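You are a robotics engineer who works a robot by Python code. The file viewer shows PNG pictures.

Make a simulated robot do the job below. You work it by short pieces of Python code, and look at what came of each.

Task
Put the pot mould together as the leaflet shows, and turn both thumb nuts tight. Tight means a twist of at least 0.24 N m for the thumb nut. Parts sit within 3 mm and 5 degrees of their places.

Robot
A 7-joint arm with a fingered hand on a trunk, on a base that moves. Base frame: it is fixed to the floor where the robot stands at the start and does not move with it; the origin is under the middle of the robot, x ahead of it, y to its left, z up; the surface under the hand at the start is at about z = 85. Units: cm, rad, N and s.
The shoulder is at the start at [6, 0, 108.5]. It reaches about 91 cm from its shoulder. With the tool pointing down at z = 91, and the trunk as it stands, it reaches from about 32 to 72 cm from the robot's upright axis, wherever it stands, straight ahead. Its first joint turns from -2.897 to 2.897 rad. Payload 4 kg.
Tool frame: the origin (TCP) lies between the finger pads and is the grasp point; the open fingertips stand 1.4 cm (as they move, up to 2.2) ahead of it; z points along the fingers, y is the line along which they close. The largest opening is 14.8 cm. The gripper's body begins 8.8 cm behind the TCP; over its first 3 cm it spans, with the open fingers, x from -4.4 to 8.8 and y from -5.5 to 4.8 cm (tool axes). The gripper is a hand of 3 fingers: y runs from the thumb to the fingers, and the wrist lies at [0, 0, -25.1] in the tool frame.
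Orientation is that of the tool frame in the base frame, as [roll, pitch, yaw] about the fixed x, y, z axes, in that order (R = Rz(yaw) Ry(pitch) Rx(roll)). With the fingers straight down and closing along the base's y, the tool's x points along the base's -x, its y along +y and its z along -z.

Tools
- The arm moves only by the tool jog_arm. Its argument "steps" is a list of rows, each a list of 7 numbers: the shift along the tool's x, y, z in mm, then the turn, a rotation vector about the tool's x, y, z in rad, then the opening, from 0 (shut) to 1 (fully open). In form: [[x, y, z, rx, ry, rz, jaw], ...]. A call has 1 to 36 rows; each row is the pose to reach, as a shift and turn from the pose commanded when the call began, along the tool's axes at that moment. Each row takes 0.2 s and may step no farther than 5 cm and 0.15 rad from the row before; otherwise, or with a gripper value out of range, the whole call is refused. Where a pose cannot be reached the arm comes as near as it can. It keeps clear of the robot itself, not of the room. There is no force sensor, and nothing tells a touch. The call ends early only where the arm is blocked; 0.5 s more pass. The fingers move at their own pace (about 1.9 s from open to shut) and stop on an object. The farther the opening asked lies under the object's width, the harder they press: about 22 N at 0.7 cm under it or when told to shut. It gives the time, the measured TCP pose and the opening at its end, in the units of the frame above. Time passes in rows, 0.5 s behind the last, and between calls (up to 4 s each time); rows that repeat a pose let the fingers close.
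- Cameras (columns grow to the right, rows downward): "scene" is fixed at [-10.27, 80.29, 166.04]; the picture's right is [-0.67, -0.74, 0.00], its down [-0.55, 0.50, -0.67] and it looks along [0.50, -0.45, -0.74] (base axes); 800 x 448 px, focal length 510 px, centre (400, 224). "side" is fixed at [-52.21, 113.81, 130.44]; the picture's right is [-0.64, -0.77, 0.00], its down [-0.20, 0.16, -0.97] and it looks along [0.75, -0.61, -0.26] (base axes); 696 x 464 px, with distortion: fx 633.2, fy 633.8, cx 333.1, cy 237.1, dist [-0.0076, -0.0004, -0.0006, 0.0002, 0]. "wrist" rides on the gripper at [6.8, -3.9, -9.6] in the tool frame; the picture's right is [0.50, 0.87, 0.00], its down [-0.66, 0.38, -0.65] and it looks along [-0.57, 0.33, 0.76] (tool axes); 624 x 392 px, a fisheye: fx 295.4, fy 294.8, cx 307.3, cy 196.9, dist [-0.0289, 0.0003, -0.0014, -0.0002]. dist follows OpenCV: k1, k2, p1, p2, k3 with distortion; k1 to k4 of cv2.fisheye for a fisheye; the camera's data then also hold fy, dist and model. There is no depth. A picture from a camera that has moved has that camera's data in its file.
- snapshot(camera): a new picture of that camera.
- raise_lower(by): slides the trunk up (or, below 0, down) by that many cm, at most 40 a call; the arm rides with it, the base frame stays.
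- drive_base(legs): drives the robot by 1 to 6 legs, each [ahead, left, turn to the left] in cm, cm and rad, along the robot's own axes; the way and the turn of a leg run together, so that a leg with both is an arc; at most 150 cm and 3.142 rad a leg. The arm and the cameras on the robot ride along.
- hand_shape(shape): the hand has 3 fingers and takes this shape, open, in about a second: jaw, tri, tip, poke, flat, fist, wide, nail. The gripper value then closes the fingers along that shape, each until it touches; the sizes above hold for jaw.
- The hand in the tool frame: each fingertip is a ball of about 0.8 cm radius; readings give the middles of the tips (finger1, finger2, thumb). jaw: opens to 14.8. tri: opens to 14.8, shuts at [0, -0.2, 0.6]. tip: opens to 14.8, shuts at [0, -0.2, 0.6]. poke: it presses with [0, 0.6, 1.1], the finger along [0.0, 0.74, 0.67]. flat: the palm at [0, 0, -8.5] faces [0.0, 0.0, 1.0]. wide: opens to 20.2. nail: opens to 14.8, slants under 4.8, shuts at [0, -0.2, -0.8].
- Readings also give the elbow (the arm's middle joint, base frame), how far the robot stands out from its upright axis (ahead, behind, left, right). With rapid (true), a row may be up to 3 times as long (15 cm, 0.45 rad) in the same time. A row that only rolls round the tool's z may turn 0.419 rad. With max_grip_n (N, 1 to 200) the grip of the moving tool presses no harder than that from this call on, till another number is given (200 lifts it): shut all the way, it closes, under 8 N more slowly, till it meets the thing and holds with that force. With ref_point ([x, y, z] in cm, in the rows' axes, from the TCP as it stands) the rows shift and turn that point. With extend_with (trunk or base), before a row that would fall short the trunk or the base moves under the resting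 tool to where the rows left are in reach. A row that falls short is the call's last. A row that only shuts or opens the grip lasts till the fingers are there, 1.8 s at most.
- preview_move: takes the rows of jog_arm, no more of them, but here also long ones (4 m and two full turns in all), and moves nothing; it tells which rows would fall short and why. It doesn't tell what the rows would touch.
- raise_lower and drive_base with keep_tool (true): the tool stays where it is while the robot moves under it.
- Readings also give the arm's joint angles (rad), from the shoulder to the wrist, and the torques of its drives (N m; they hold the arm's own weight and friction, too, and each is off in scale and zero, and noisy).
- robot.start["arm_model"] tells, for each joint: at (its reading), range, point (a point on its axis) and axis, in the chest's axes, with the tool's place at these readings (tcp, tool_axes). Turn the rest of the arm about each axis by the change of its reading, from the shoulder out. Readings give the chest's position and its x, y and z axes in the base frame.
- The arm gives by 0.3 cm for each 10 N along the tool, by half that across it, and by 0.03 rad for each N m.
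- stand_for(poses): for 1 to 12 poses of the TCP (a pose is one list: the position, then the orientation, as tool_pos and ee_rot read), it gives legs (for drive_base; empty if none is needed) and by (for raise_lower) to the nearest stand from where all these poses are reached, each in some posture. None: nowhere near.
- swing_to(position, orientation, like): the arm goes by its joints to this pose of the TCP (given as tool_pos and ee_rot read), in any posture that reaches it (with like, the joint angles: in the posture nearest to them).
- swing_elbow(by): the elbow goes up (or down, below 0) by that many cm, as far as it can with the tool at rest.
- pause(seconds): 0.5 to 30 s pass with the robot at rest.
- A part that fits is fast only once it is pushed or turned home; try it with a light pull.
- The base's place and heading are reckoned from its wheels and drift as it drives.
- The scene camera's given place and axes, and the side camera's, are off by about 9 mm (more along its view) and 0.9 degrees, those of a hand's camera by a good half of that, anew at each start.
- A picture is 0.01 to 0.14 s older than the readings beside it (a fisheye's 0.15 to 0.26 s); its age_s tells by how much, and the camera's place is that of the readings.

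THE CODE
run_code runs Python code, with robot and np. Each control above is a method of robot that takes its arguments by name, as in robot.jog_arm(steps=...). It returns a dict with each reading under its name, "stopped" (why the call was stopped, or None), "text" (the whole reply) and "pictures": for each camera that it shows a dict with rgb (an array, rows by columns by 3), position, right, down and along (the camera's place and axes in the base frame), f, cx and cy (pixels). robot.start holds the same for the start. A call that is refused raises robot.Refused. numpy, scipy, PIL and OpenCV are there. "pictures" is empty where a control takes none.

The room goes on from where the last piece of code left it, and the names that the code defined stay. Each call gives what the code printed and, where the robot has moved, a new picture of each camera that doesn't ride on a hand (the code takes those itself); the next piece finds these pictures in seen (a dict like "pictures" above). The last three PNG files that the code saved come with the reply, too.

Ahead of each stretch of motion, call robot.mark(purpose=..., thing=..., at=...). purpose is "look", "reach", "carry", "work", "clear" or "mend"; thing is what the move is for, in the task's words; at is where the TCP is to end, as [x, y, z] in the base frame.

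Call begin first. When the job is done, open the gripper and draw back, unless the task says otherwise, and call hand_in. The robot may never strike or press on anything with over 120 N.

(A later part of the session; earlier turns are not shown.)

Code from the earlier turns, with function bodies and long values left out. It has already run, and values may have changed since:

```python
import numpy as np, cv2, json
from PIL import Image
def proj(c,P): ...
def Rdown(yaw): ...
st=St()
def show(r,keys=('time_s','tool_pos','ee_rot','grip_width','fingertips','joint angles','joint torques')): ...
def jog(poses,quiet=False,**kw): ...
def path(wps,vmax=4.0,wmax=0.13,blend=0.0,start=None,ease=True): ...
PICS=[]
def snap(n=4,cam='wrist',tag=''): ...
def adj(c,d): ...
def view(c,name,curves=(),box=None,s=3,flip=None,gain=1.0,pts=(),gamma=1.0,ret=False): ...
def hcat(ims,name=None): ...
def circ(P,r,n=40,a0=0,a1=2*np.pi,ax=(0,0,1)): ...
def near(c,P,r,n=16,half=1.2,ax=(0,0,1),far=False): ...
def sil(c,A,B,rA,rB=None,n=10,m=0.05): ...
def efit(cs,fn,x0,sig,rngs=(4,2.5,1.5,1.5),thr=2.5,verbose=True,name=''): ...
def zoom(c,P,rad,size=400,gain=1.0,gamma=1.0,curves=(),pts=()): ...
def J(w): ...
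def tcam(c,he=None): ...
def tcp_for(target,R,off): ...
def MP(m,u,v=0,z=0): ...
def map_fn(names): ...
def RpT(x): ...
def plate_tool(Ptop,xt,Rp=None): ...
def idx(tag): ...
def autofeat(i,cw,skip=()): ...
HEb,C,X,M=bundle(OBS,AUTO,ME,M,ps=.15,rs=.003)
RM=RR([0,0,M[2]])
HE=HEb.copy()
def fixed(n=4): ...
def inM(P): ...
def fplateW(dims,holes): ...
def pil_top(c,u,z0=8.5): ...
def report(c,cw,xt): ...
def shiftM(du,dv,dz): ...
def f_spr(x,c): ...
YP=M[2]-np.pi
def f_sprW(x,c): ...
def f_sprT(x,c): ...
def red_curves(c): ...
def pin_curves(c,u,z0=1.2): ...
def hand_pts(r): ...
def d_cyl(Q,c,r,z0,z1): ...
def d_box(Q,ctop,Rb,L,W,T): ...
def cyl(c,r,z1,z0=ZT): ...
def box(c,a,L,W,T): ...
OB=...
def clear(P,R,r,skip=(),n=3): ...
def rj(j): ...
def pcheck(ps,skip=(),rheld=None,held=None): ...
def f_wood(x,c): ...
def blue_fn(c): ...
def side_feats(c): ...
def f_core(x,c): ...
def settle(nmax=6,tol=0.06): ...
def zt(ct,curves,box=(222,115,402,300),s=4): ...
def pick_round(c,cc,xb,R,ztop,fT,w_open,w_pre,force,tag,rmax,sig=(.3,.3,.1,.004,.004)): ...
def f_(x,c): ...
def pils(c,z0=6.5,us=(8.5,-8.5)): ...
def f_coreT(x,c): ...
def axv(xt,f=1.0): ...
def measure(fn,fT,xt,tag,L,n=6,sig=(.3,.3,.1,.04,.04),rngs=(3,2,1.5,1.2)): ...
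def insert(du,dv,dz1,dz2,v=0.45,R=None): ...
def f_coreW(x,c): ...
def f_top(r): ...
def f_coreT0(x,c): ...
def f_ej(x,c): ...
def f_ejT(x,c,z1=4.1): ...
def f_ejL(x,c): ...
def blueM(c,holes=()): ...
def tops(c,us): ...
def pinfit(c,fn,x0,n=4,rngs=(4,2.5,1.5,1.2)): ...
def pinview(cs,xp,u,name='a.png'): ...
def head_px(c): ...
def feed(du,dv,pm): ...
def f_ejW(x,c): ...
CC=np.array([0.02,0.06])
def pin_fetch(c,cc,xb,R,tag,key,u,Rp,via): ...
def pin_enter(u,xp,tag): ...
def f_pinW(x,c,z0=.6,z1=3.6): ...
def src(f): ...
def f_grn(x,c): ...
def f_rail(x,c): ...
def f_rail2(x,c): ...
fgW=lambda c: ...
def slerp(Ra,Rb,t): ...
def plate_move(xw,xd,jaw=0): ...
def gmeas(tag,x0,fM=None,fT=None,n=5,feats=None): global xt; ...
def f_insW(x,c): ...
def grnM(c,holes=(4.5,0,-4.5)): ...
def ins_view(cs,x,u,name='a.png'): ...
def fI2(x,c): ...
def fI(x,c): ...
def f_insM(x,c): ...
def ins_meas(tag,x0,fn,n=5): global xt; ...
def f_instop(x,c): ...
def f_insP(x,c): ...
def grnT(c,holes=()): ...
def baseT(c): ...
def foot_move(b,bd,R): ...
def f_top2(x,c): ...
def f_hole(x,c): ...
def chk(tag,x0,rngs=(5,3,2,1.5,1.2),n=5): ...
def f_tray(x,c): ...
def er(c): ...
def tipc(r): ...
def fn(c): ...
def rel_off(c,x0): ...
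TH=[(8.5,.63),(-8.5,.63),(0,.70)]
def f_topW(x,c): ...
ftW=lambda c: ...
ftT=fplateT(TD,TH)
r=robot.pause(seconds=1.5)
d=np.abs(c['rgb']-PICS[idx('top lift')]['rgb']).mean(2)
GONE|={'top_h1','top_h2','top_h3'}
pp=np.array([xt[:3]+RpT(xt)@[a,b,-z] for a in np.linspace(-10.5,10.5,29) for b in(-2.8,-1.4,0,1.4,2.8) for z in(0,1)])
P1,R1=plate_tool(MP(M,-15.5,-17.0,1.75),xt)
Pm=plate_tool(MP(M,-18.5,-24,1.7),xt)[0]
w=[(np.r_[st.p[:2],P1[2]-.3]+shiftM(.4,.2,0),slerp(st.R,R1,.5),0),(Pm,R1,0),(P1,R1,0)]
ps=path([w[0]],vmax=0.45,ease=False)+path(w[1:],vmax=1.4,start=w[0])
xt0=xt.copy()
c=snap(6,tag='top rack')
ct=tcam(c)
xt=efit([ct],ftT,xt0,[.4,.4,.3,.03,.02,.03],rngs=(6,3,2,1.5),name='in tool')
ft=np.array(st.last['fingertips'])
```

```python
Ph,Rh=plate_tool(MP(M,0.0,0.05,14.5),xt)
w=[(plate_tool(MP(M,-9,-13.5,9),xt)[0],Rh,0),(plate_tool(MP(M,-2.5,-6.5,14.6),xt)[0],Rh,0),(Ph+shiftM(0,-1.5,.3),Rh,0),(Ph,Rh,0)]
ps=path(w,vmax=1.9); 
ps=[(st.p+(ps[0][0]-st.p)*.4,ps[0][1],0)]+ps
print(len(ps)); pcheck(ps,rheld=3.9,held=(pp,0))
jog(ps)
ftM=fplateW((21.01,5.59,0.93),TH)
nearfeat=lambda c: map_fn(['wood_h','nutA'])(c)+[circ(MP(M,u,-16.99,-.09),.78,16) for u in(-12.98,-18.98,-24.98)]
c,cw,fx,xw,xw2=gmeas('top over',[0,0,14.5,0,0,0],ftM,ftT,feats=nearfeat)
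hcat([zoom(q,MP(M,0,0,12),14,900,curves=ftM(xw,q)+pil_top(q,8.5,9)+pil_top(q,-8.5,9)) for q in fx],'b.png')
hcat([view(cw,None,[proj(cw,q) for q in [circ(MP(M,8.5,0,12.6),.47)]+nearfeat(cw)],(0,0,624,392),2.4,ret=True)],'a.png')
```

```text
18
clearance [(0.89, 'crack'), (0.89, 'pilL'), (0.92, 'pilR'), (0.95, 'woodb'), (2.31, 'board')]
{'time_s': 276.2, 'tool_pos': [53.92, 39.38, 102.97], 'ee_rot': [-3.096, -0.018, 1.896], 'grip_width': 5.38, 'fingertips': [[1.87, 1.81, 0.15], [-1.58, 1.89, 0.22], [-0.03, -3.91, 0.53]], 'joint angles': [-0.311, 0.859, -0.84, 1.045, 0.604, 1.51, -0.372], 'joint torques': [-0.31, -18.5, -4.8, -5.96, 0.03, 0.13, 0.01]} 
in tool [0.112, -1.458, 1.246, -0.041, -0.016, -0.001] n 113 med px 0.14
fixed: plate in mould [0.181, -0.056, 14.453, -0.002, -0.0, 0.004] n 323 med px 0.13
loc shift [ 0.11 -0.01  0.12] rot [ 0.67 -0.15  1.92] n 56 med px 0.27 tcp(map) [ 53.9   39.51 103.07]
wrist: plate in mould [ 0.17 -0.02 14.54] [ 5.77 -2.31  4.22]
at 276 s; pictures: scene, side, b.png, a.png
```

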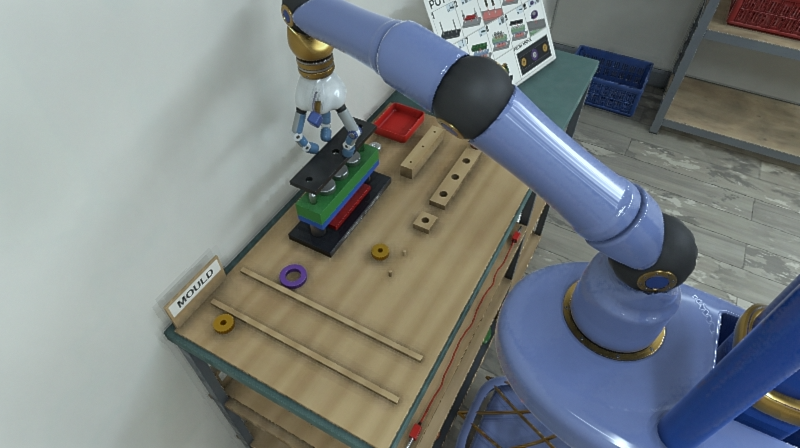

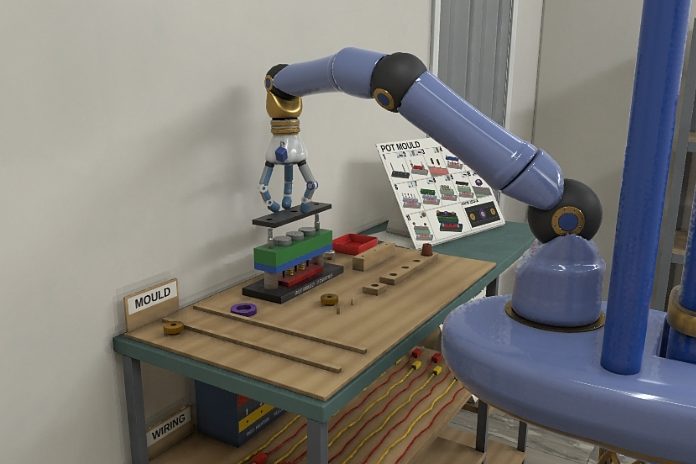

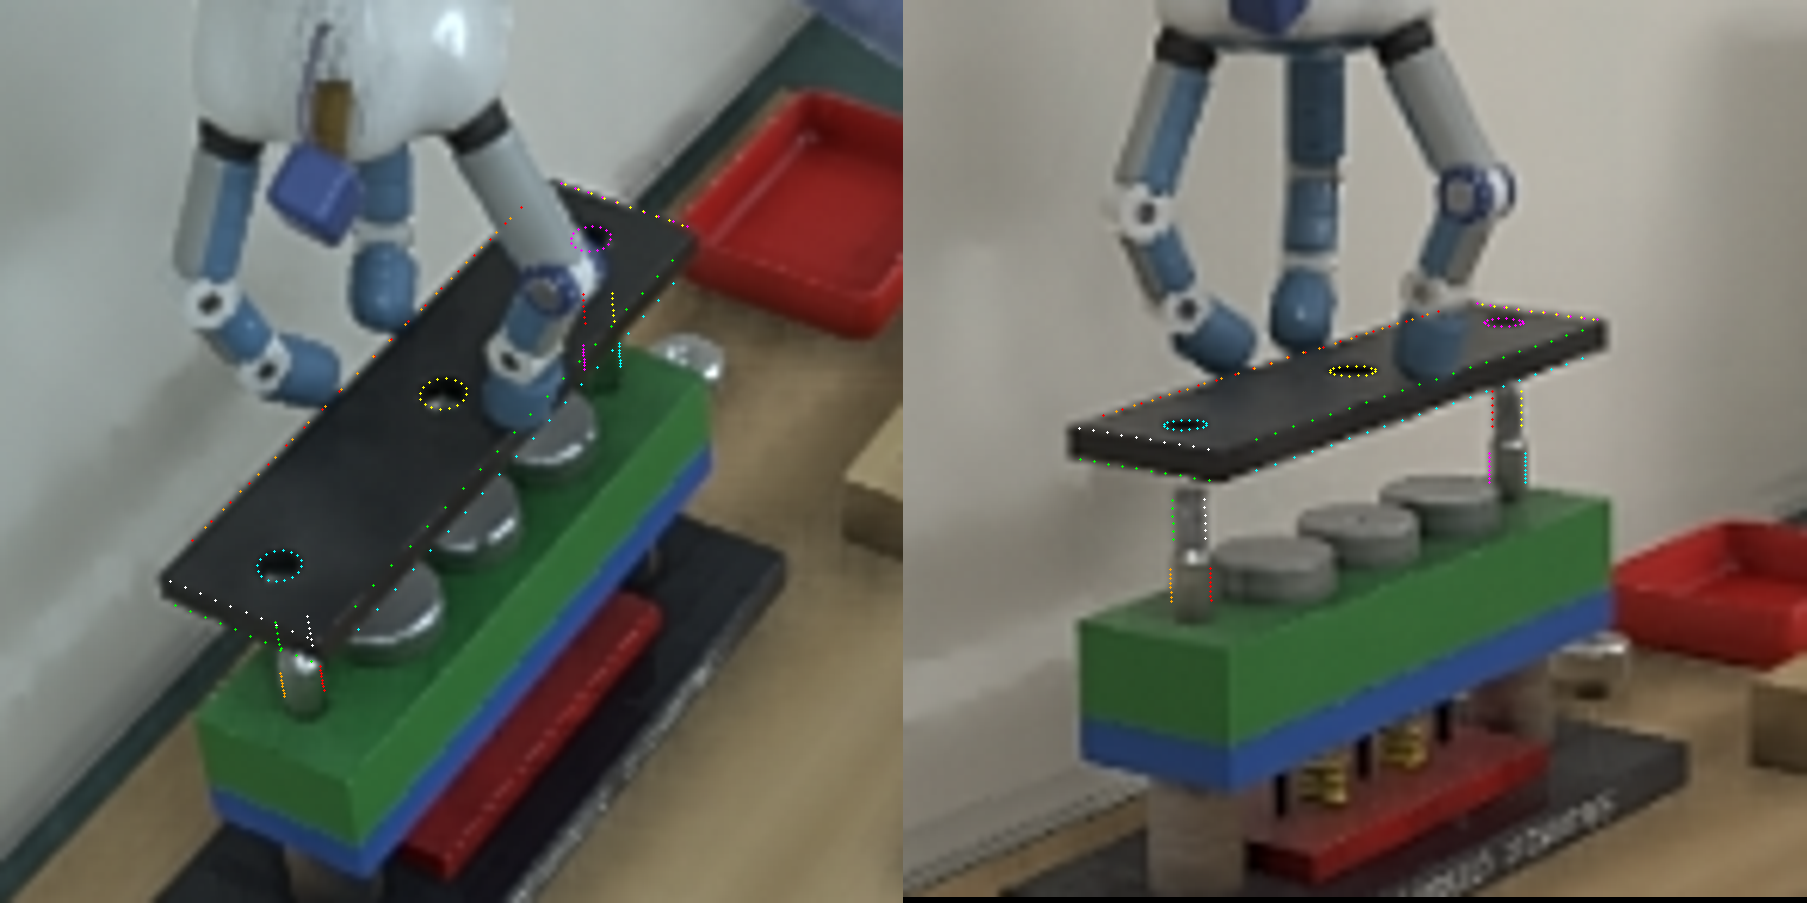

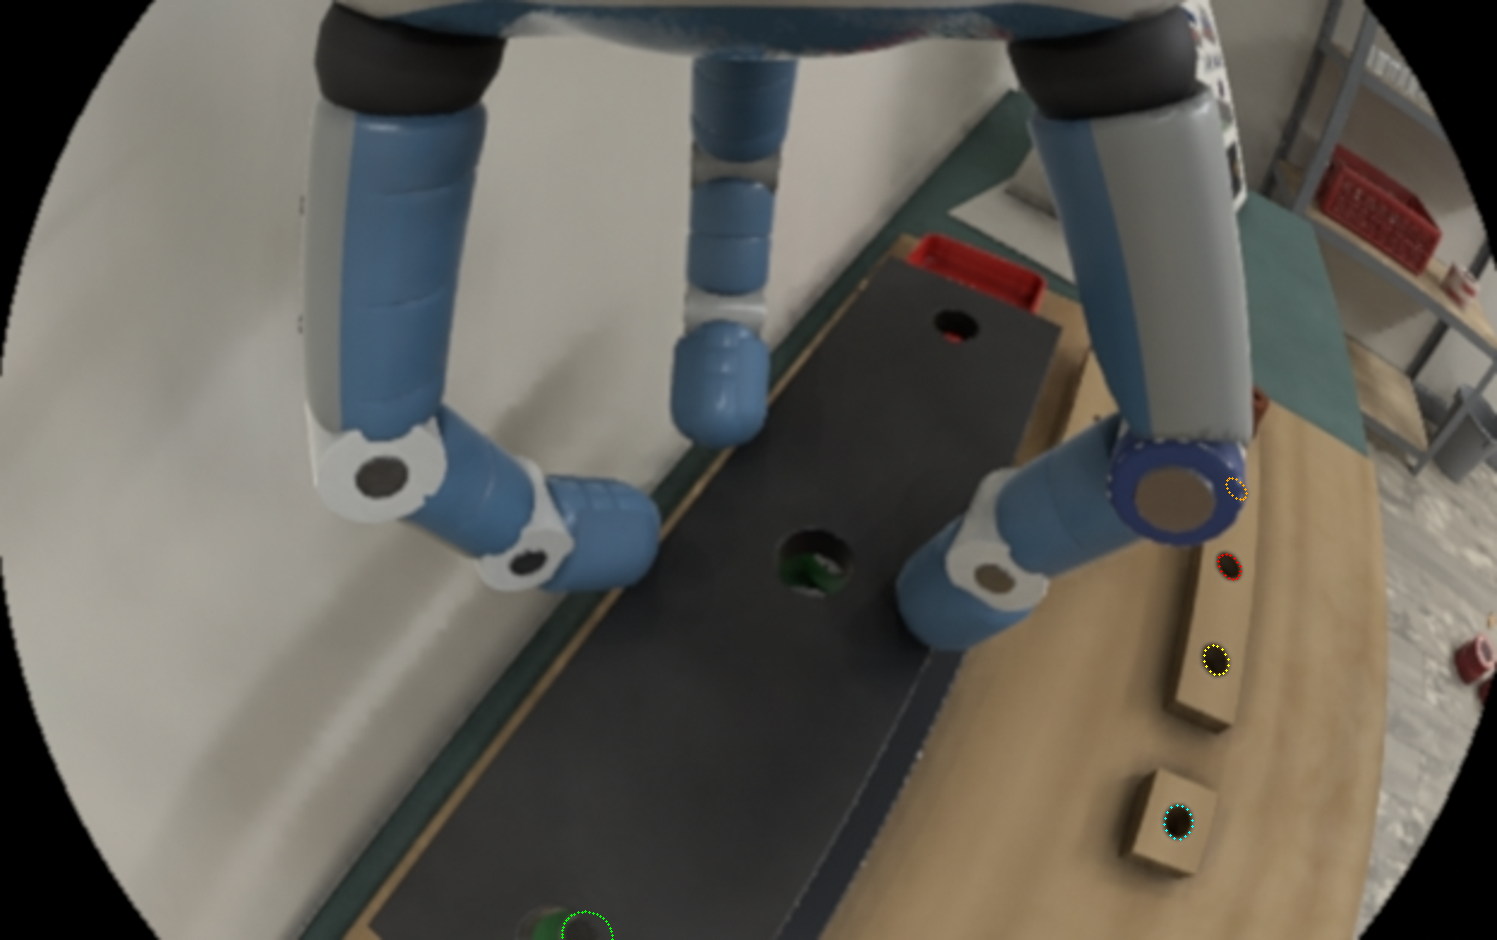

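```python
xm=(xw+xw2)/2; xm[2]=xw[2]
a=plate_move(xm,np.array([0.01,-0.04,13.88,0,0,0.001]))
jog(path([a],vmax=0.35),quiet=True)
c,cw,fx,xw,xw2=gmeas('top low',[0,-.04,13.88,0,0,0],ftM,ftT,feats=nearfeat)
xm=.6*xw+.4*xw2; d=np.array([0.01,-0.04])-xm[:2]; print('off',d)
assert np.linalg.norm(d)<0.2 and abs(xm[5])<0.006
insert(d[0]*.8,d[1]*.8,0.12,1.6,v=0.35)
c,cw,fx,xw,xw2=gmeas('top thr',[0,-.04,12.3,0,0,0],ftM,ftT,feats=nearfeat)
hcat([zoom(q,MP(M,0,0,11),14,900,curves=ftM(xw,q)) for q in fx],'b.png')
```

```text
in tool [0.111, -1.455, 1.247, -0.043, -0.016, -0.002] n 115 med px 0.13
fixed: plate in mould [-0.056, -0.046, 13.909, -0.003, 0.001, 0.004] n 322 med px 0.13
loc shift [0.06 0.07 0.06] rot [ 1.19 -0.09  2.61] n 59 med px 0.27 tcp(map) [ 54.02  39.3  102.5 ]
wrist: plate in mould [-0.07  0.03 13.97] [ 2.63 -3.3   5.75]
off [ 0.07 -0.03]
{'time_s': 278.6, 'tool_pos': [54.04, 39.28, 100.94], 'ee_rot': [-3.097, -0.019, 1.898], 'grip_width': 5.38, 'fingertips': [[1.87, 1.81, 0.15], [-1.58, 1.89, 0.22], [-0.03, -3.91, 0.53]], 'joint angles': [-0.33, 0.885, -0.864, 1.096, 0.637, 1.463, -0.403], 'joint torques': [-0.08, -18.65, -4.74, -5.91, 0.0, 0.19, 0.03]} 
in tool [0.211, -1.461, 1.236, -0.044, -0.021, -0.001] n 120 med px 0.14
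fixed: plate in mould [-0.025, -0.096, 12.274, -0.006, 0.001, 0.003] n 328 med px 0.15
loc shift [0.17 0.23 0.08] rot [1.58 0.01 2.86] n 64 med px 0.21 tcp(map) [ 54.01  39.37 100.84]
wrist: plate in mould [ 0.11  0.04 12.32] [1.64 0.98 3.82]
at 279 s; pictures: scene, side, b.png
```

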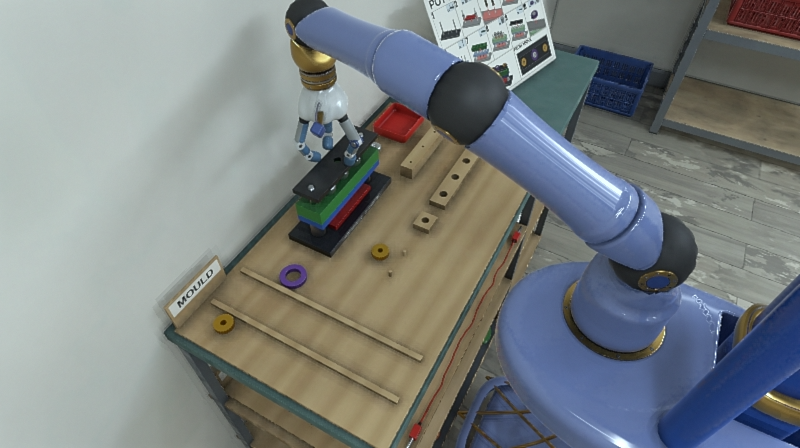

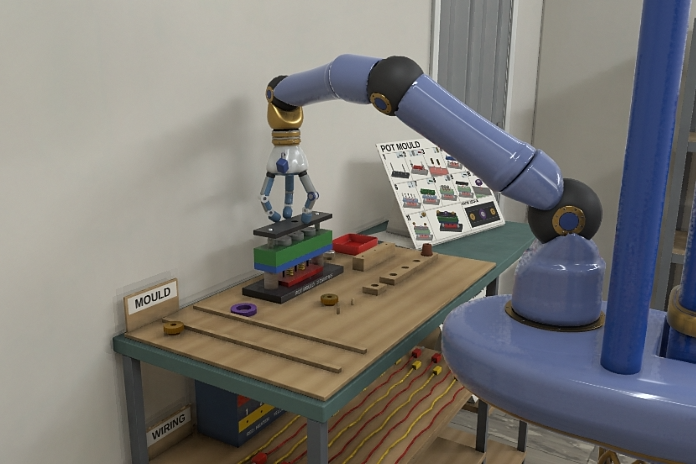

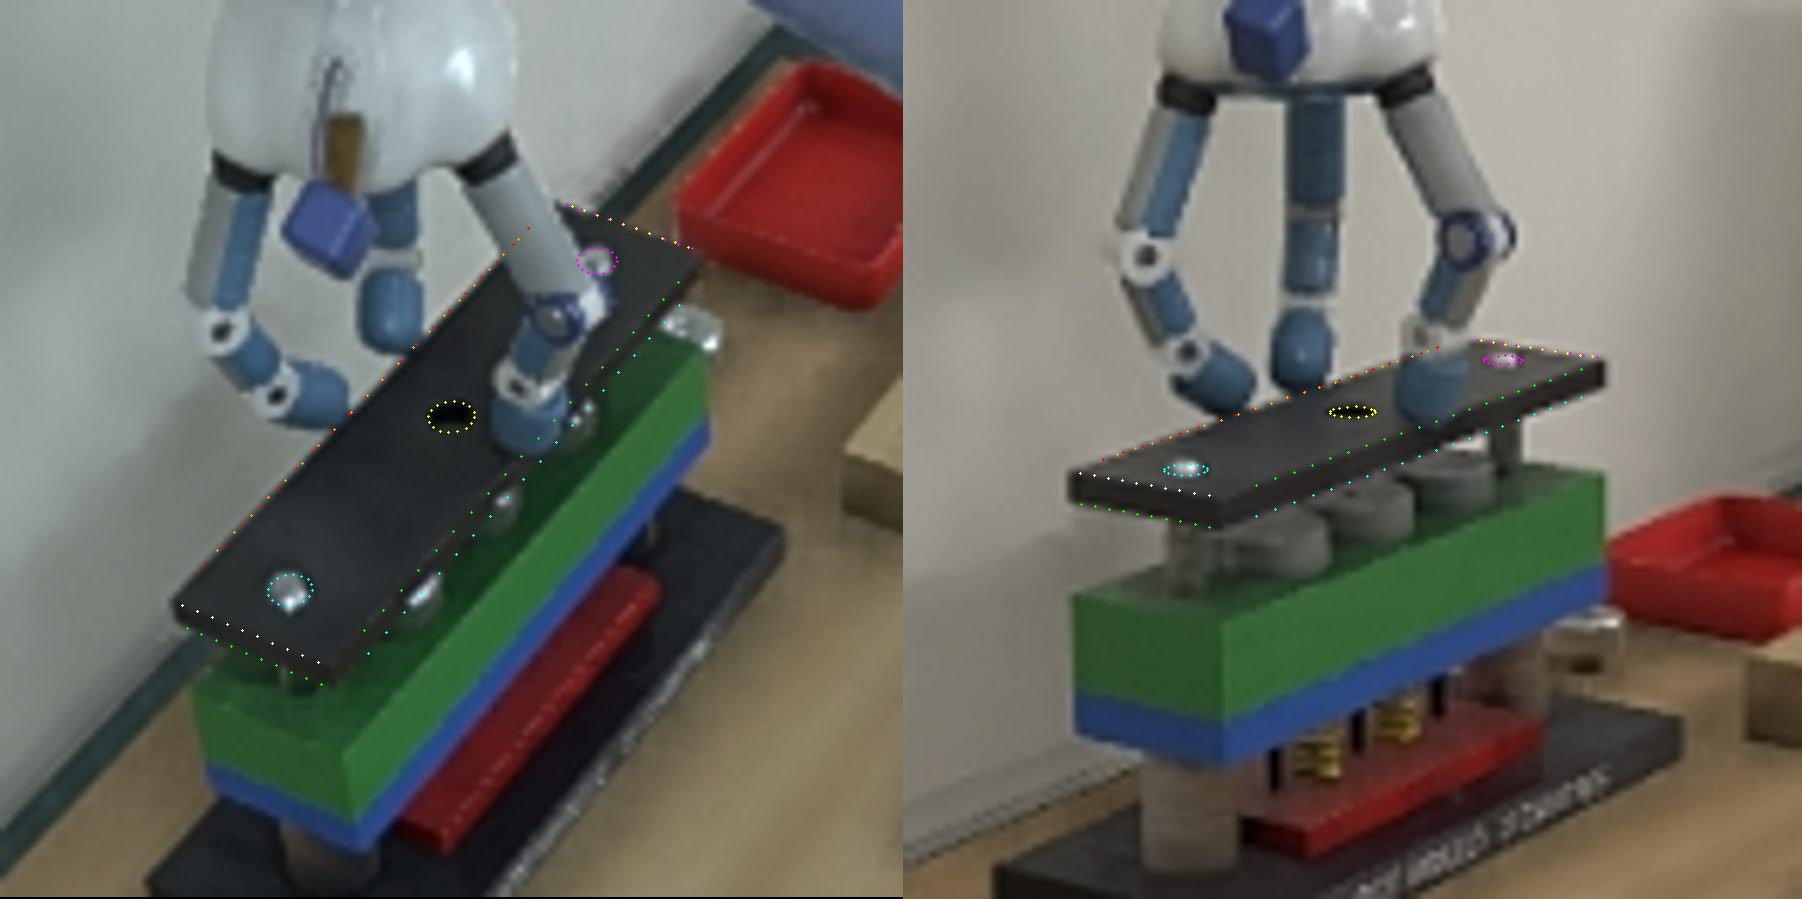

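```python
a=plate_move(.7*xw+.3*xw2,np.array([0.01,-0.04,12.05,0,0,0.001]))
jog([a]+path([(a[0]+[0,0,-1.58],a[1],0)],vmax=0.4,start=a,ease=False))
c,cw,fx,xw,xw2=gmeas('top home',[0,-.04,10.6,0,0,0],ftM,ftT,feats=nearfeat)
hcat([zoom(q,MP(M,0,0,10),14,900,curves=ftM(xw,q)) for q in fx],'b.png')
```

```text
{'time_s': 279.8, 'tool_pos': [53.89, 39.15, 99.3], 'ee_rot': [-3.095, -0.018, 1.891], 'grip_width': 5.38, 'fingertips': [[1.87, 1.81, 0.15], [-1.58, 1.89, 0.22], [-0.03, -3.91, 0.53]], 'joint angles': [-0.332, 0.897, -0.853, 1.124, 0.644, 1.424, -0.405], 'joint torques': [0.15, -14.66, -3.49, -3.88, 0.06, -0.07, 0.08]} 
in tool [0.123, -1.45, 1.257, -0.045, -0.014, -0.003] n 109 med px 0.14
fixed: plate in mould [-0.019, -0.118, 10.668, -0.008, -0.001, -0.006] n 313 med px 0.18
loc shift [ 0.05  0.15 -0.01] rot [-0.06 -0.7   0.03] n 64 med px 0.26 tcp(map) [53.97 39.27 99.21]
wrist: plate in mould [-0.06 -0.02 10.66] [-0.98 -3.91 -2.75]
at 280 s; pictures: scene, side, b.png
```

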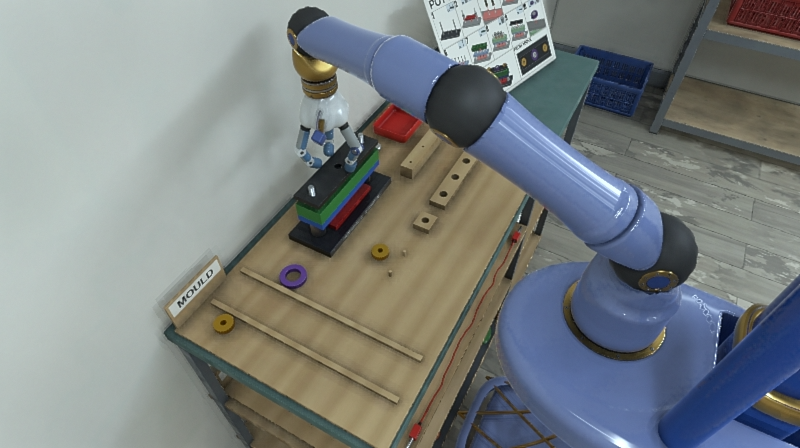

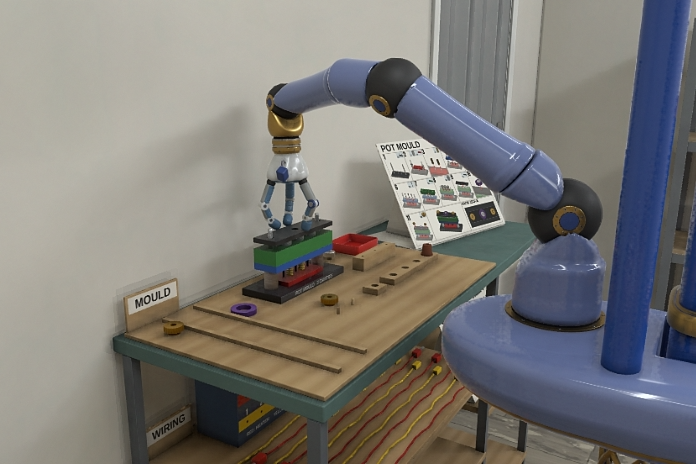

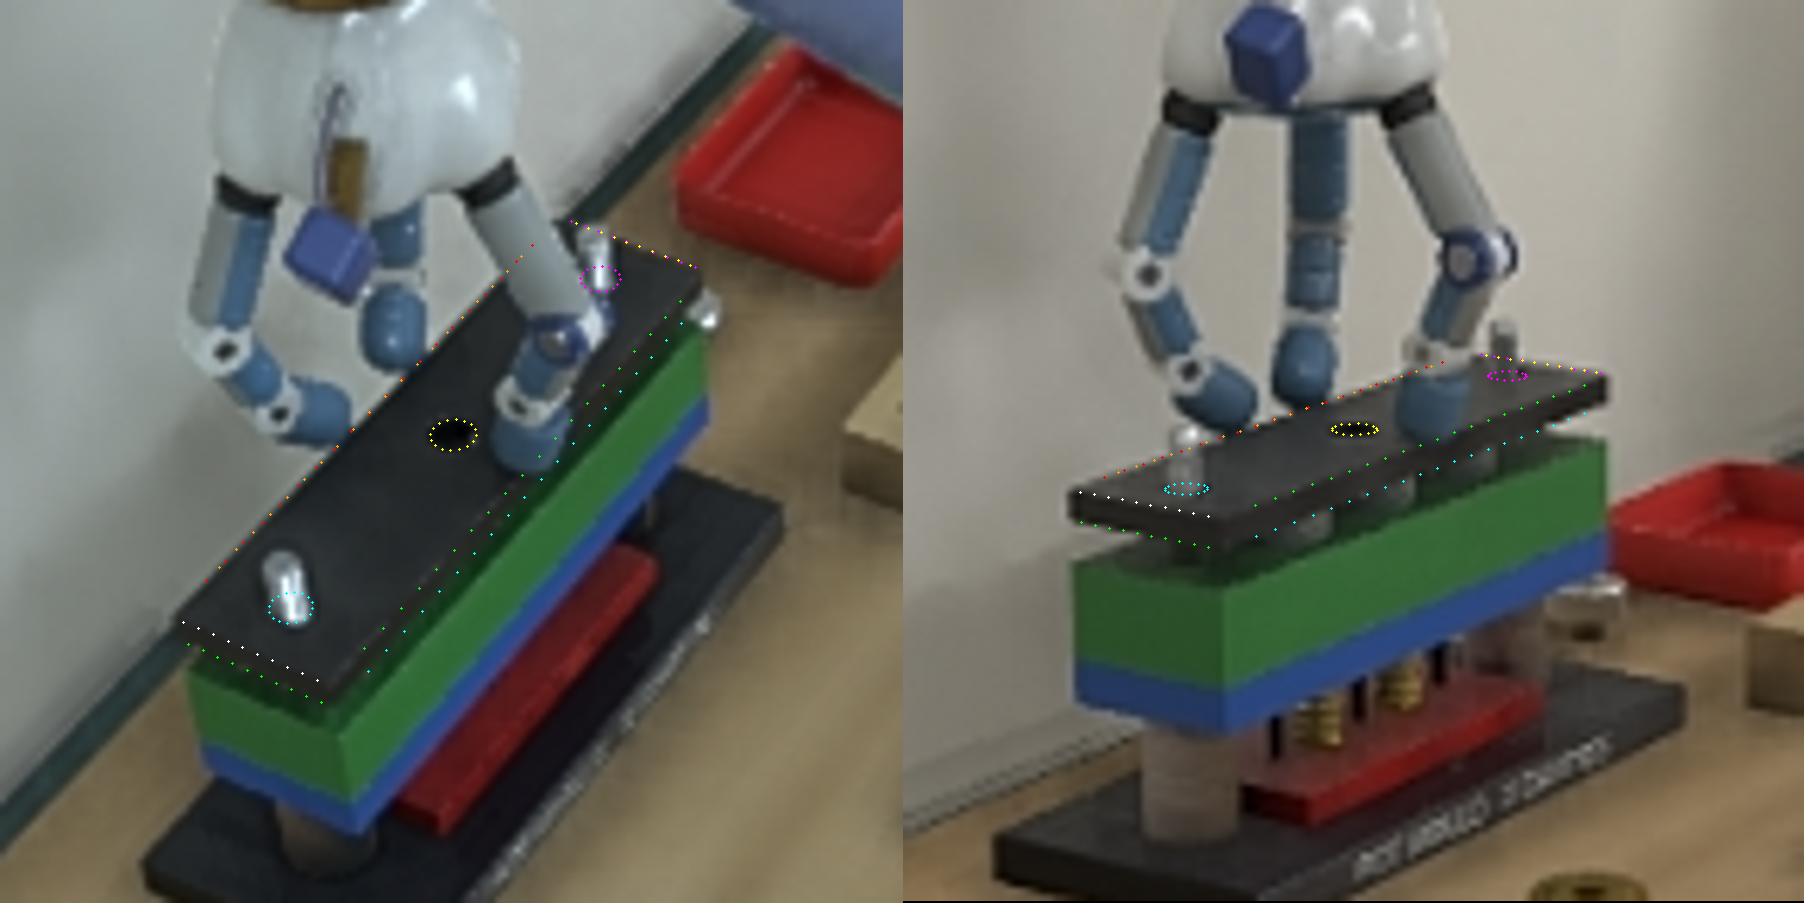

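```python
ZTP=10.66; TO=np.array([-0.02,-0.07])
OB['topM']=box(MP(M,*TO,ZTP),RM,21,5.6,1.0)
cl=dict(zip(OB['leaflet'].__code__.co_freevars,[x.cell_contents for x in OB['leaflet'].__closure__])); print(cl.keys())
LC=np.array([64.2,-22.35,98.31]); 
sc=[]
for i,q in enumerate(PICS):
    if q['cam']!='wrist': continue
    c0=adj(q,HE); P=np.array([66,-34,98.]); u=proj(c0,P)[0]
    if 10<u[0]<614 and 5<u[1]<387: sc.append((round(float(np.linalg.norm(c0['position']-P))),i,q['tag'],u.round()))
print(sorted(sc,key=lambda s:s[0])[:12]); print([(i,q['tag'],q['cam']) for i,q in enumerate(PICS[:8])])
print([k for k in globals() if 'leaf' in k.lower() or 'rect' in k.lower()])
```

```text
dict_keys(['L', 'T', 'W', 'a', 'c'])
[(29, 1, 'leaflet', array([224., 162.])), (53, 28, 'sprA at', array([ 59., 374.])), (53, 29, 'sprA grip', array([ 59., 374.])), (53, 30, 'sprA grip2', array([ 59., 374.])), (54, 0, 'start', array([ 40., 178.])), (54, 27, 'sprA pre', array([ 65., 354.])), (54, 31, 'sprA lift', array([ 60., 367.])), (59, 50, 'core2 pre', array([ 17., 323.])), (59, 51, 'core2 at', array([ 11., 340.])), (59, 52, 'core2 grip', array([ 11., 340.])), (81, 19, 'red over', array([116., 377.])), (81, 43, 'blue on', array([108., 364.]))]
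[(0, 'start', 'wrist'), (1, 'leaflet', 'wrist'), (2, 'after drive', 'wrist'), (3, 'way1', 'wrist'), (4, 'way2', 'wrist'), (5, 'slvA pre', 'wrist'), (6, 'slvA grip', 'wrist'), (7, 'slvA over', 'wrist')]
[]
at 280 s; pictures: none, as the robot has not moved
```

```python
q=PICS[1]; im=Image.fromarray(np.clip(q['rgb'][::-1,::-1],0,255).astype(np.uint8))
im.resize((1872,1176),Image.BICUBIC).save('a.png')
def best(P,n=5):
    sc=[]
    for i,q in enumerate(PICS):
        if q['cam']!='wrist': continue
        c0=adj(q,HE); u=proj(c0,P)[0]
        if 25<u[0]<600 and 15<u[1]<377: sc.append((float(np.linalg.norm(c0['position']-P)),i))
    return [i for d,i in sorted(sc)]
ib=best(X['bush']); ir=best(X['ring']); print([(i,PICS[i]['tag']) for i in ib[:16]]); 
rows=[[zoom(adj(PICS[i],HE),X['bush']-[0,0,.9],3,240) for i in ib[k*8:k*8+8]] for k in range(3)]+[[zoom(adj(PICS[i],HE),X['ring']-[0,0,.5],4,240) for i in ir[:8]]]
W=Image.new('RGB',(1920,960))
for r_,row in enumerate(rows):
    for k,im in enumerate(row): W.paste(im,(240*k,240*r_))
W.save('b.png')
```

```text
[(9, 'slvA down'), (73, 'second ejector pin grip'), (64, 'ej1 at'), (65, 'ej1 grip'), (72, 'second ejector pin at'), (33, 'sprA down'), (63, 'ej1 pre'), (71, 'ej2 pre'), (79, 'third ejector pin at'), (80, 'third ejector pin grip'), (55, 'core2 in'), (66, 'ej1 out'), (8, 'slvA on'), (32, 'sprA over'), (118, 'insC rel'), (54, 'core2 low')]
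at 280 s; pictures: a.png, b.png
```

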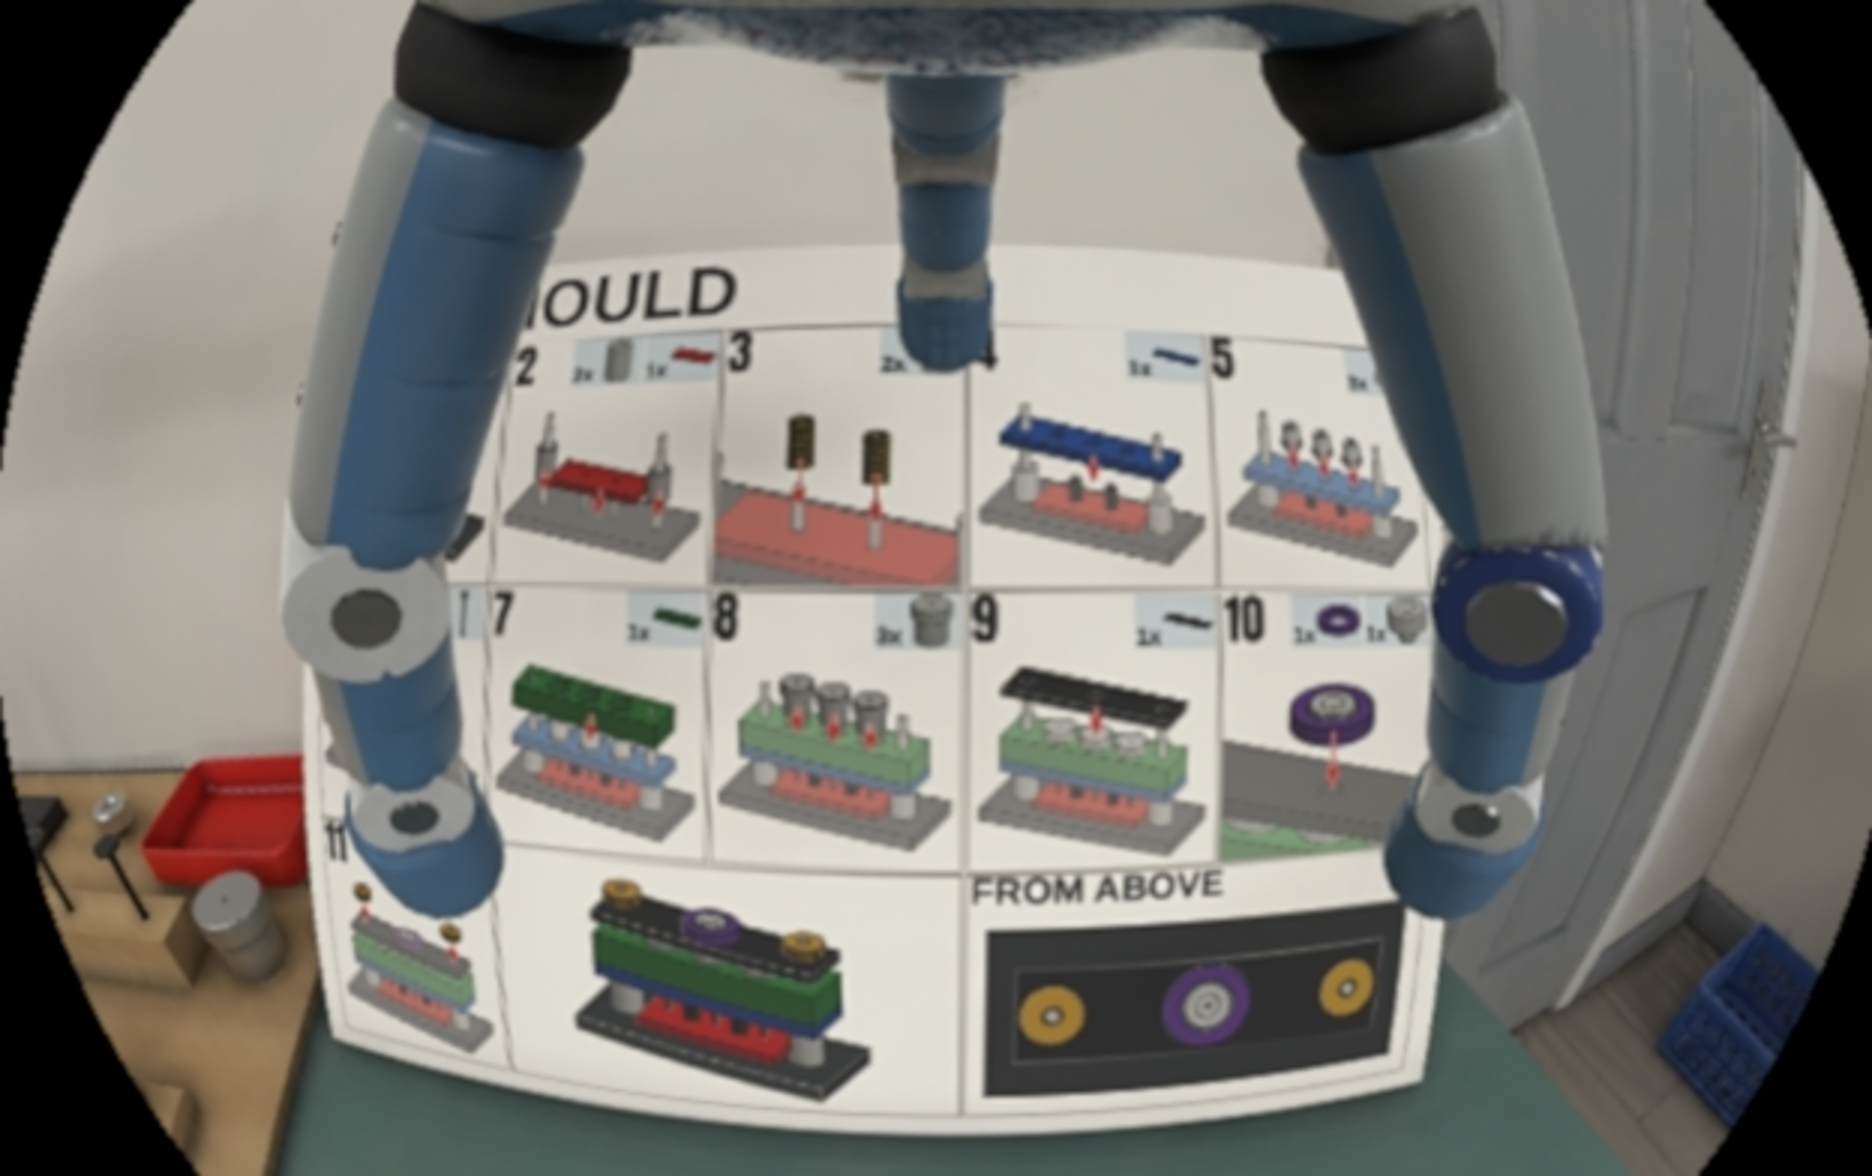

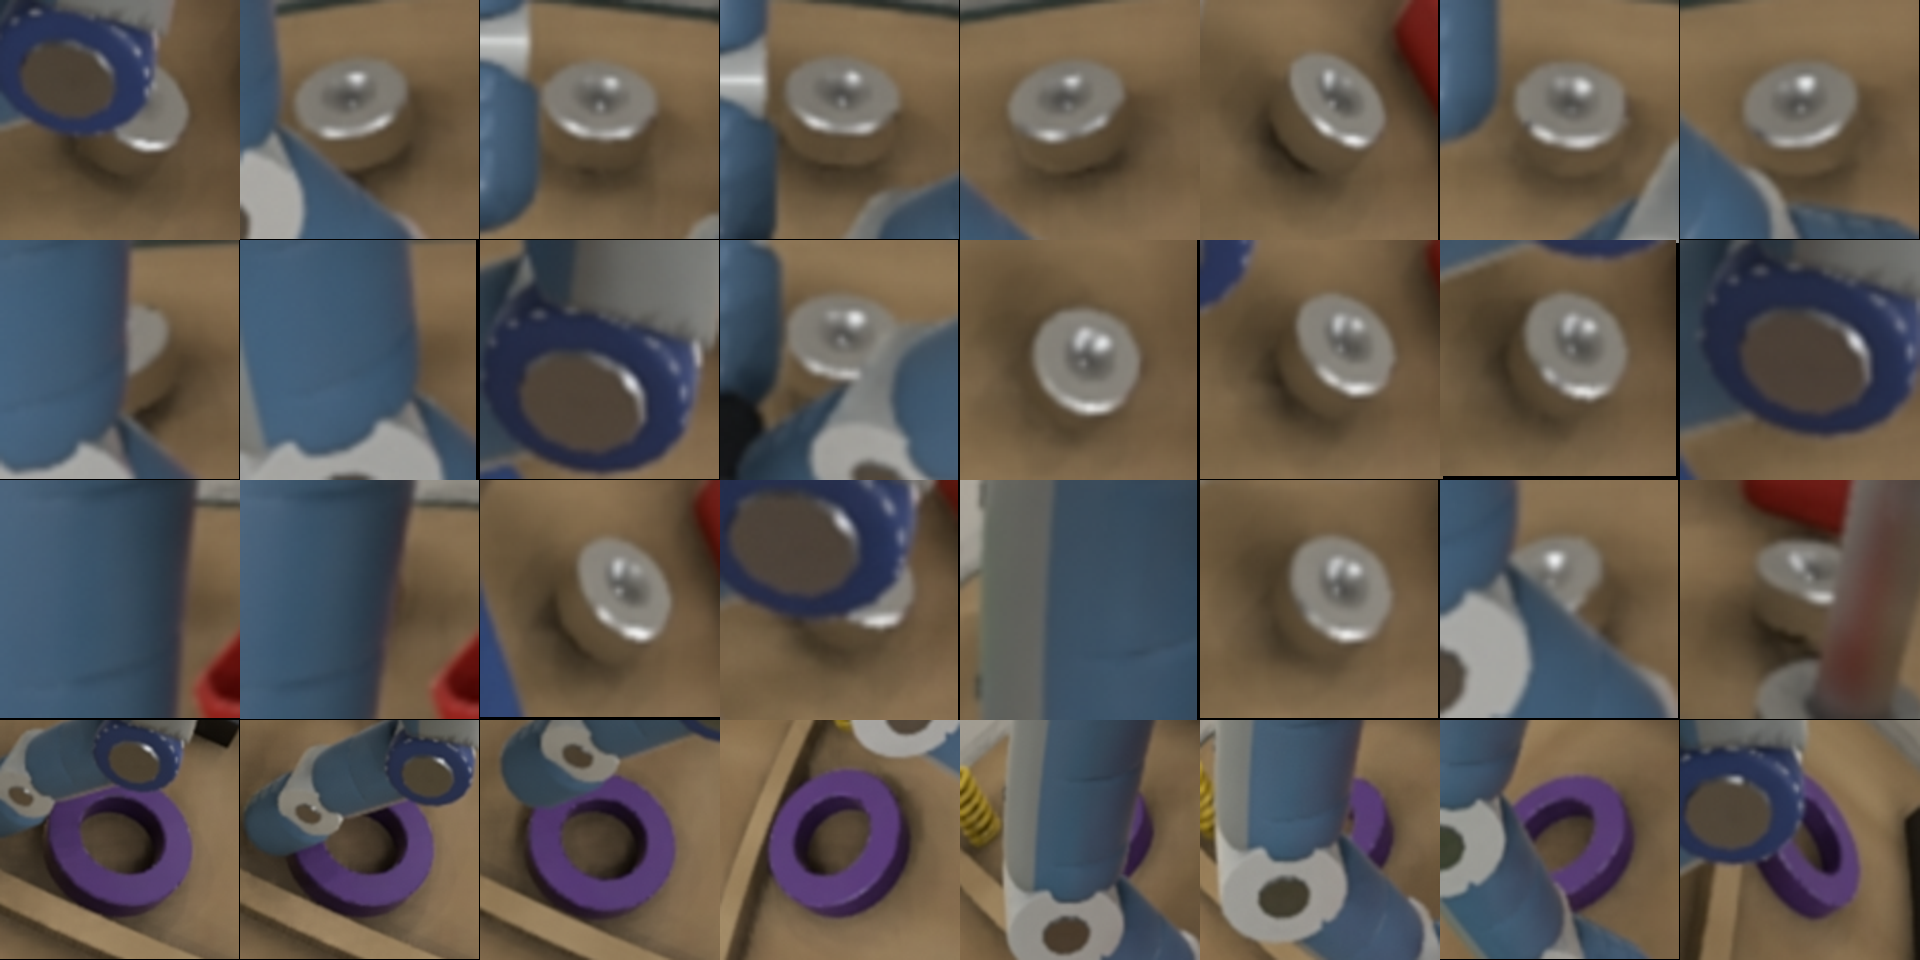

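```python
cands=[adj(PICS[idx(t)],HE) for t in('insA pre','insA at','top pre','top at','core1 at','core2 at','sprA at')]+[C['D'],fixed(6)[1]]
hcat([zoom(q,X['bush']-[0,0,.9],2.4,210,gamma=.8) for q in cands],'a.png')
def f_bush(x,c):
    P=np.array(x[:3]); r,t=x[3:5]
    return [circ(P-[0,0,.05],r,32),near(c,P-[0,0,t],r,12,1.0)]+sil(c,P-[0,0,.2],P-[0,0,t-.1],r,n=4)
cs=[adj(PICS[i],HE) for i in(64,72,33,118,54)]
out=[]
for q in cs:
    x=efit([q],f_bush,[*X['bush'],1.3,1.2],[.4,.4,.02,.1,.3],rngs=(3,2,1.5),name=q['tag']); out.append(zoom(q,X['bush']-[0,0,.9],2.4,380,curves=f_bush(x,q)))
hcat(out,'b.png')
def f_ring(x,c):
    P=np.array(x[:3]); ro,ri,t=x[3:6]
    return [circ(P,ro,40),circ(P,ri,32),near(c,P-[0,0,t],ro,14,1.0)]
fx=fixed(6)
xr=efit(fx+[C[16]],f_ring,[*X['ring'],2.45,1.4,1.0],[.3,.3,.2,.1,.1,.2],rngs=(3,2,1.5,1.2),name='ring')
hcat([zoom(q,X['ring'],4,500,curves=f_ring(xr,q)) for q in fx+[C[16]]],'c.png')
```

```text
ej1 at [61.643, 22.257, 87.808, 1.418, 1.04] n 48 med px 0.23
second ejector pin at [61.729, 22.444, 87.809, 1.422, 1.122] n 47 med px 0.11
sprA down [61.879, 22.168, 87.809, 1.407, 1.127] n 46 med px 0.25
insC rel [61.792, 22.152, 87.809, 1.413, 1.072] n 48 med px 0.20
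core2 low [61.346, 22.703, 87.807, 1.496, 0.393] n 35 med px 0.18
ring [44.899, 56.634, 86.823, 2.481, 1.424, 0.936] n 231 med px 0.13
at 280 s; pictures: a.png, b.png, c.png
```

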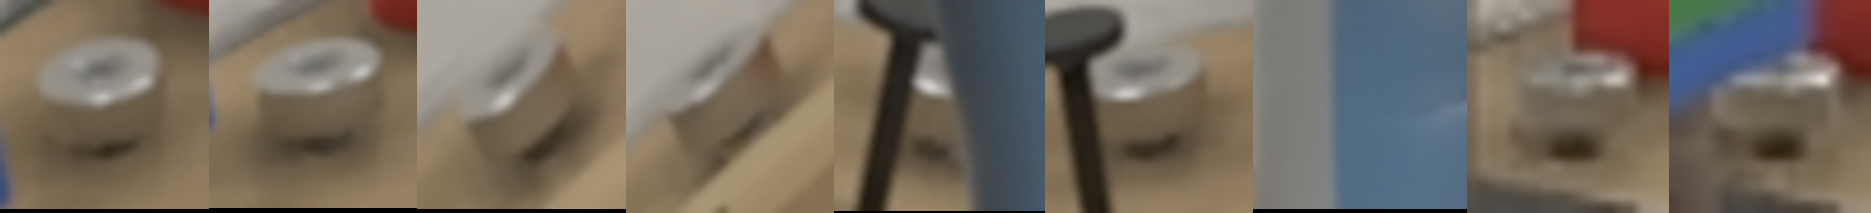

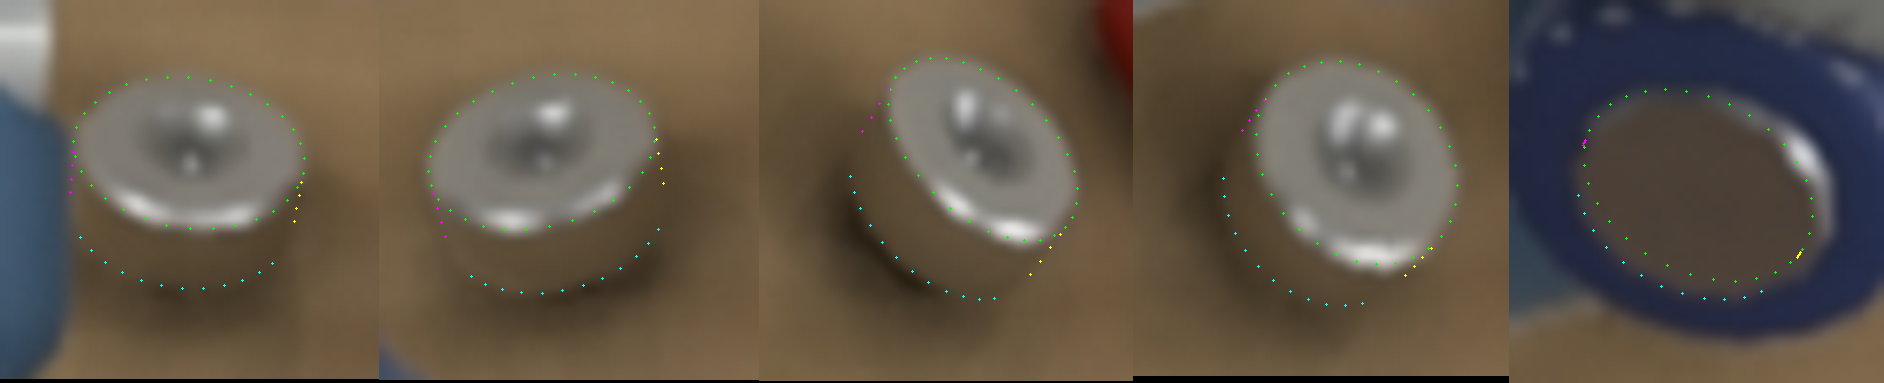

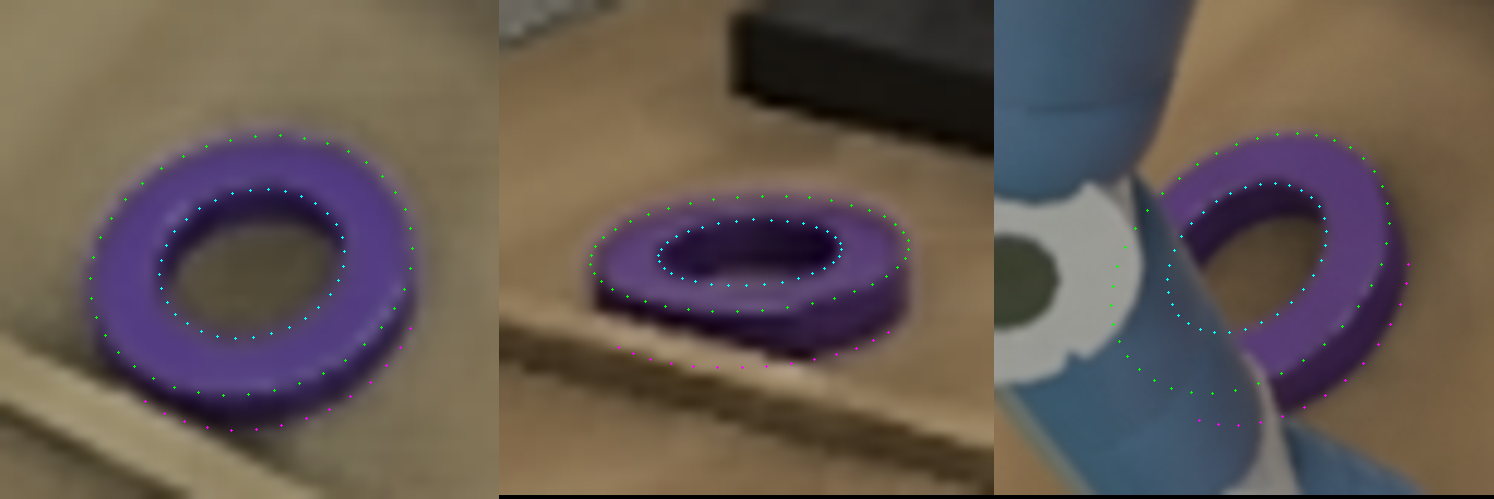

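```python
X['bush']=np.array([61.83,22.24,87.82]); X['ring']=np.array([44.9,56.63,86.85])
wo=4.2
for y in np.arange(.5,2.2,.15):
    R=Rdown(YP+y); P=tcp_for(X['bush'],R,[*CC,.3]); print(round(y,2),clear(P,R,rj(J(wo)),skip=('bush','board'),n=3),clear(P+[0,0,5],R,rj(J(wo)),skip=('bush',),n=1))
print(inM(X['bush']))
```

```text
0.5 [(1.86, 'bluM'), (1.95, 'grnM'), (2.09, 'base')] [(1.9, 'topM')]
0.65 [(1.81, 'wall'), (1.82, 'bluM'), (1.89, 'grnM')] [(1.81, 'wall')]
0.8 [(1.53, 'wall'), (1.99, 'bluM'), (2.04, 'tray')] [(1.53, 'wall')]
0.95 [(1.38, 'wall'), (1.7, 'tray'), (2.28, 'bluM')] [(1.38, 'wall')]
1.1 [(1.35, 'wall'), (1.43, 'tray'), (2.69, 'bluM')] [(1.35, 'wall')]
1.25 [(1.24, 'tray'), (1.45, 'wall'), (3.06, 'base')] [(1.45, 'wall')]
1.4 [(1.12, 'tray'), (1.67, 'wall'), (3.5, 'base')] [(1.67, 'wall')]
1.55 [(1.08, 'tray'), (2.01, 'wall'), (4.0, 'base')] [(2.01, 'wall')]
1.7 [(1.11, 'tray'), (2.45, 'wall'), (3.74, 'erack')] [(2.45, 'wall')]
1.85 [(1.21, 'tray'), (3.0, 'wall'), (3.46, 'base')] [(3.0, 'wall')]
2.0 [(1.39, 'tray'), (2.93, 'base'), (3.42, 'erack')] [(3.52, 'wall')]
2.15 [(1.64, 'tray'), (2.52, 'base'), (3.42, 'erack')] [(3.5, 'wall')]
[-18.86   3.45   0.46]
at 280 s; pictures: none, as the robot has not moved
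```

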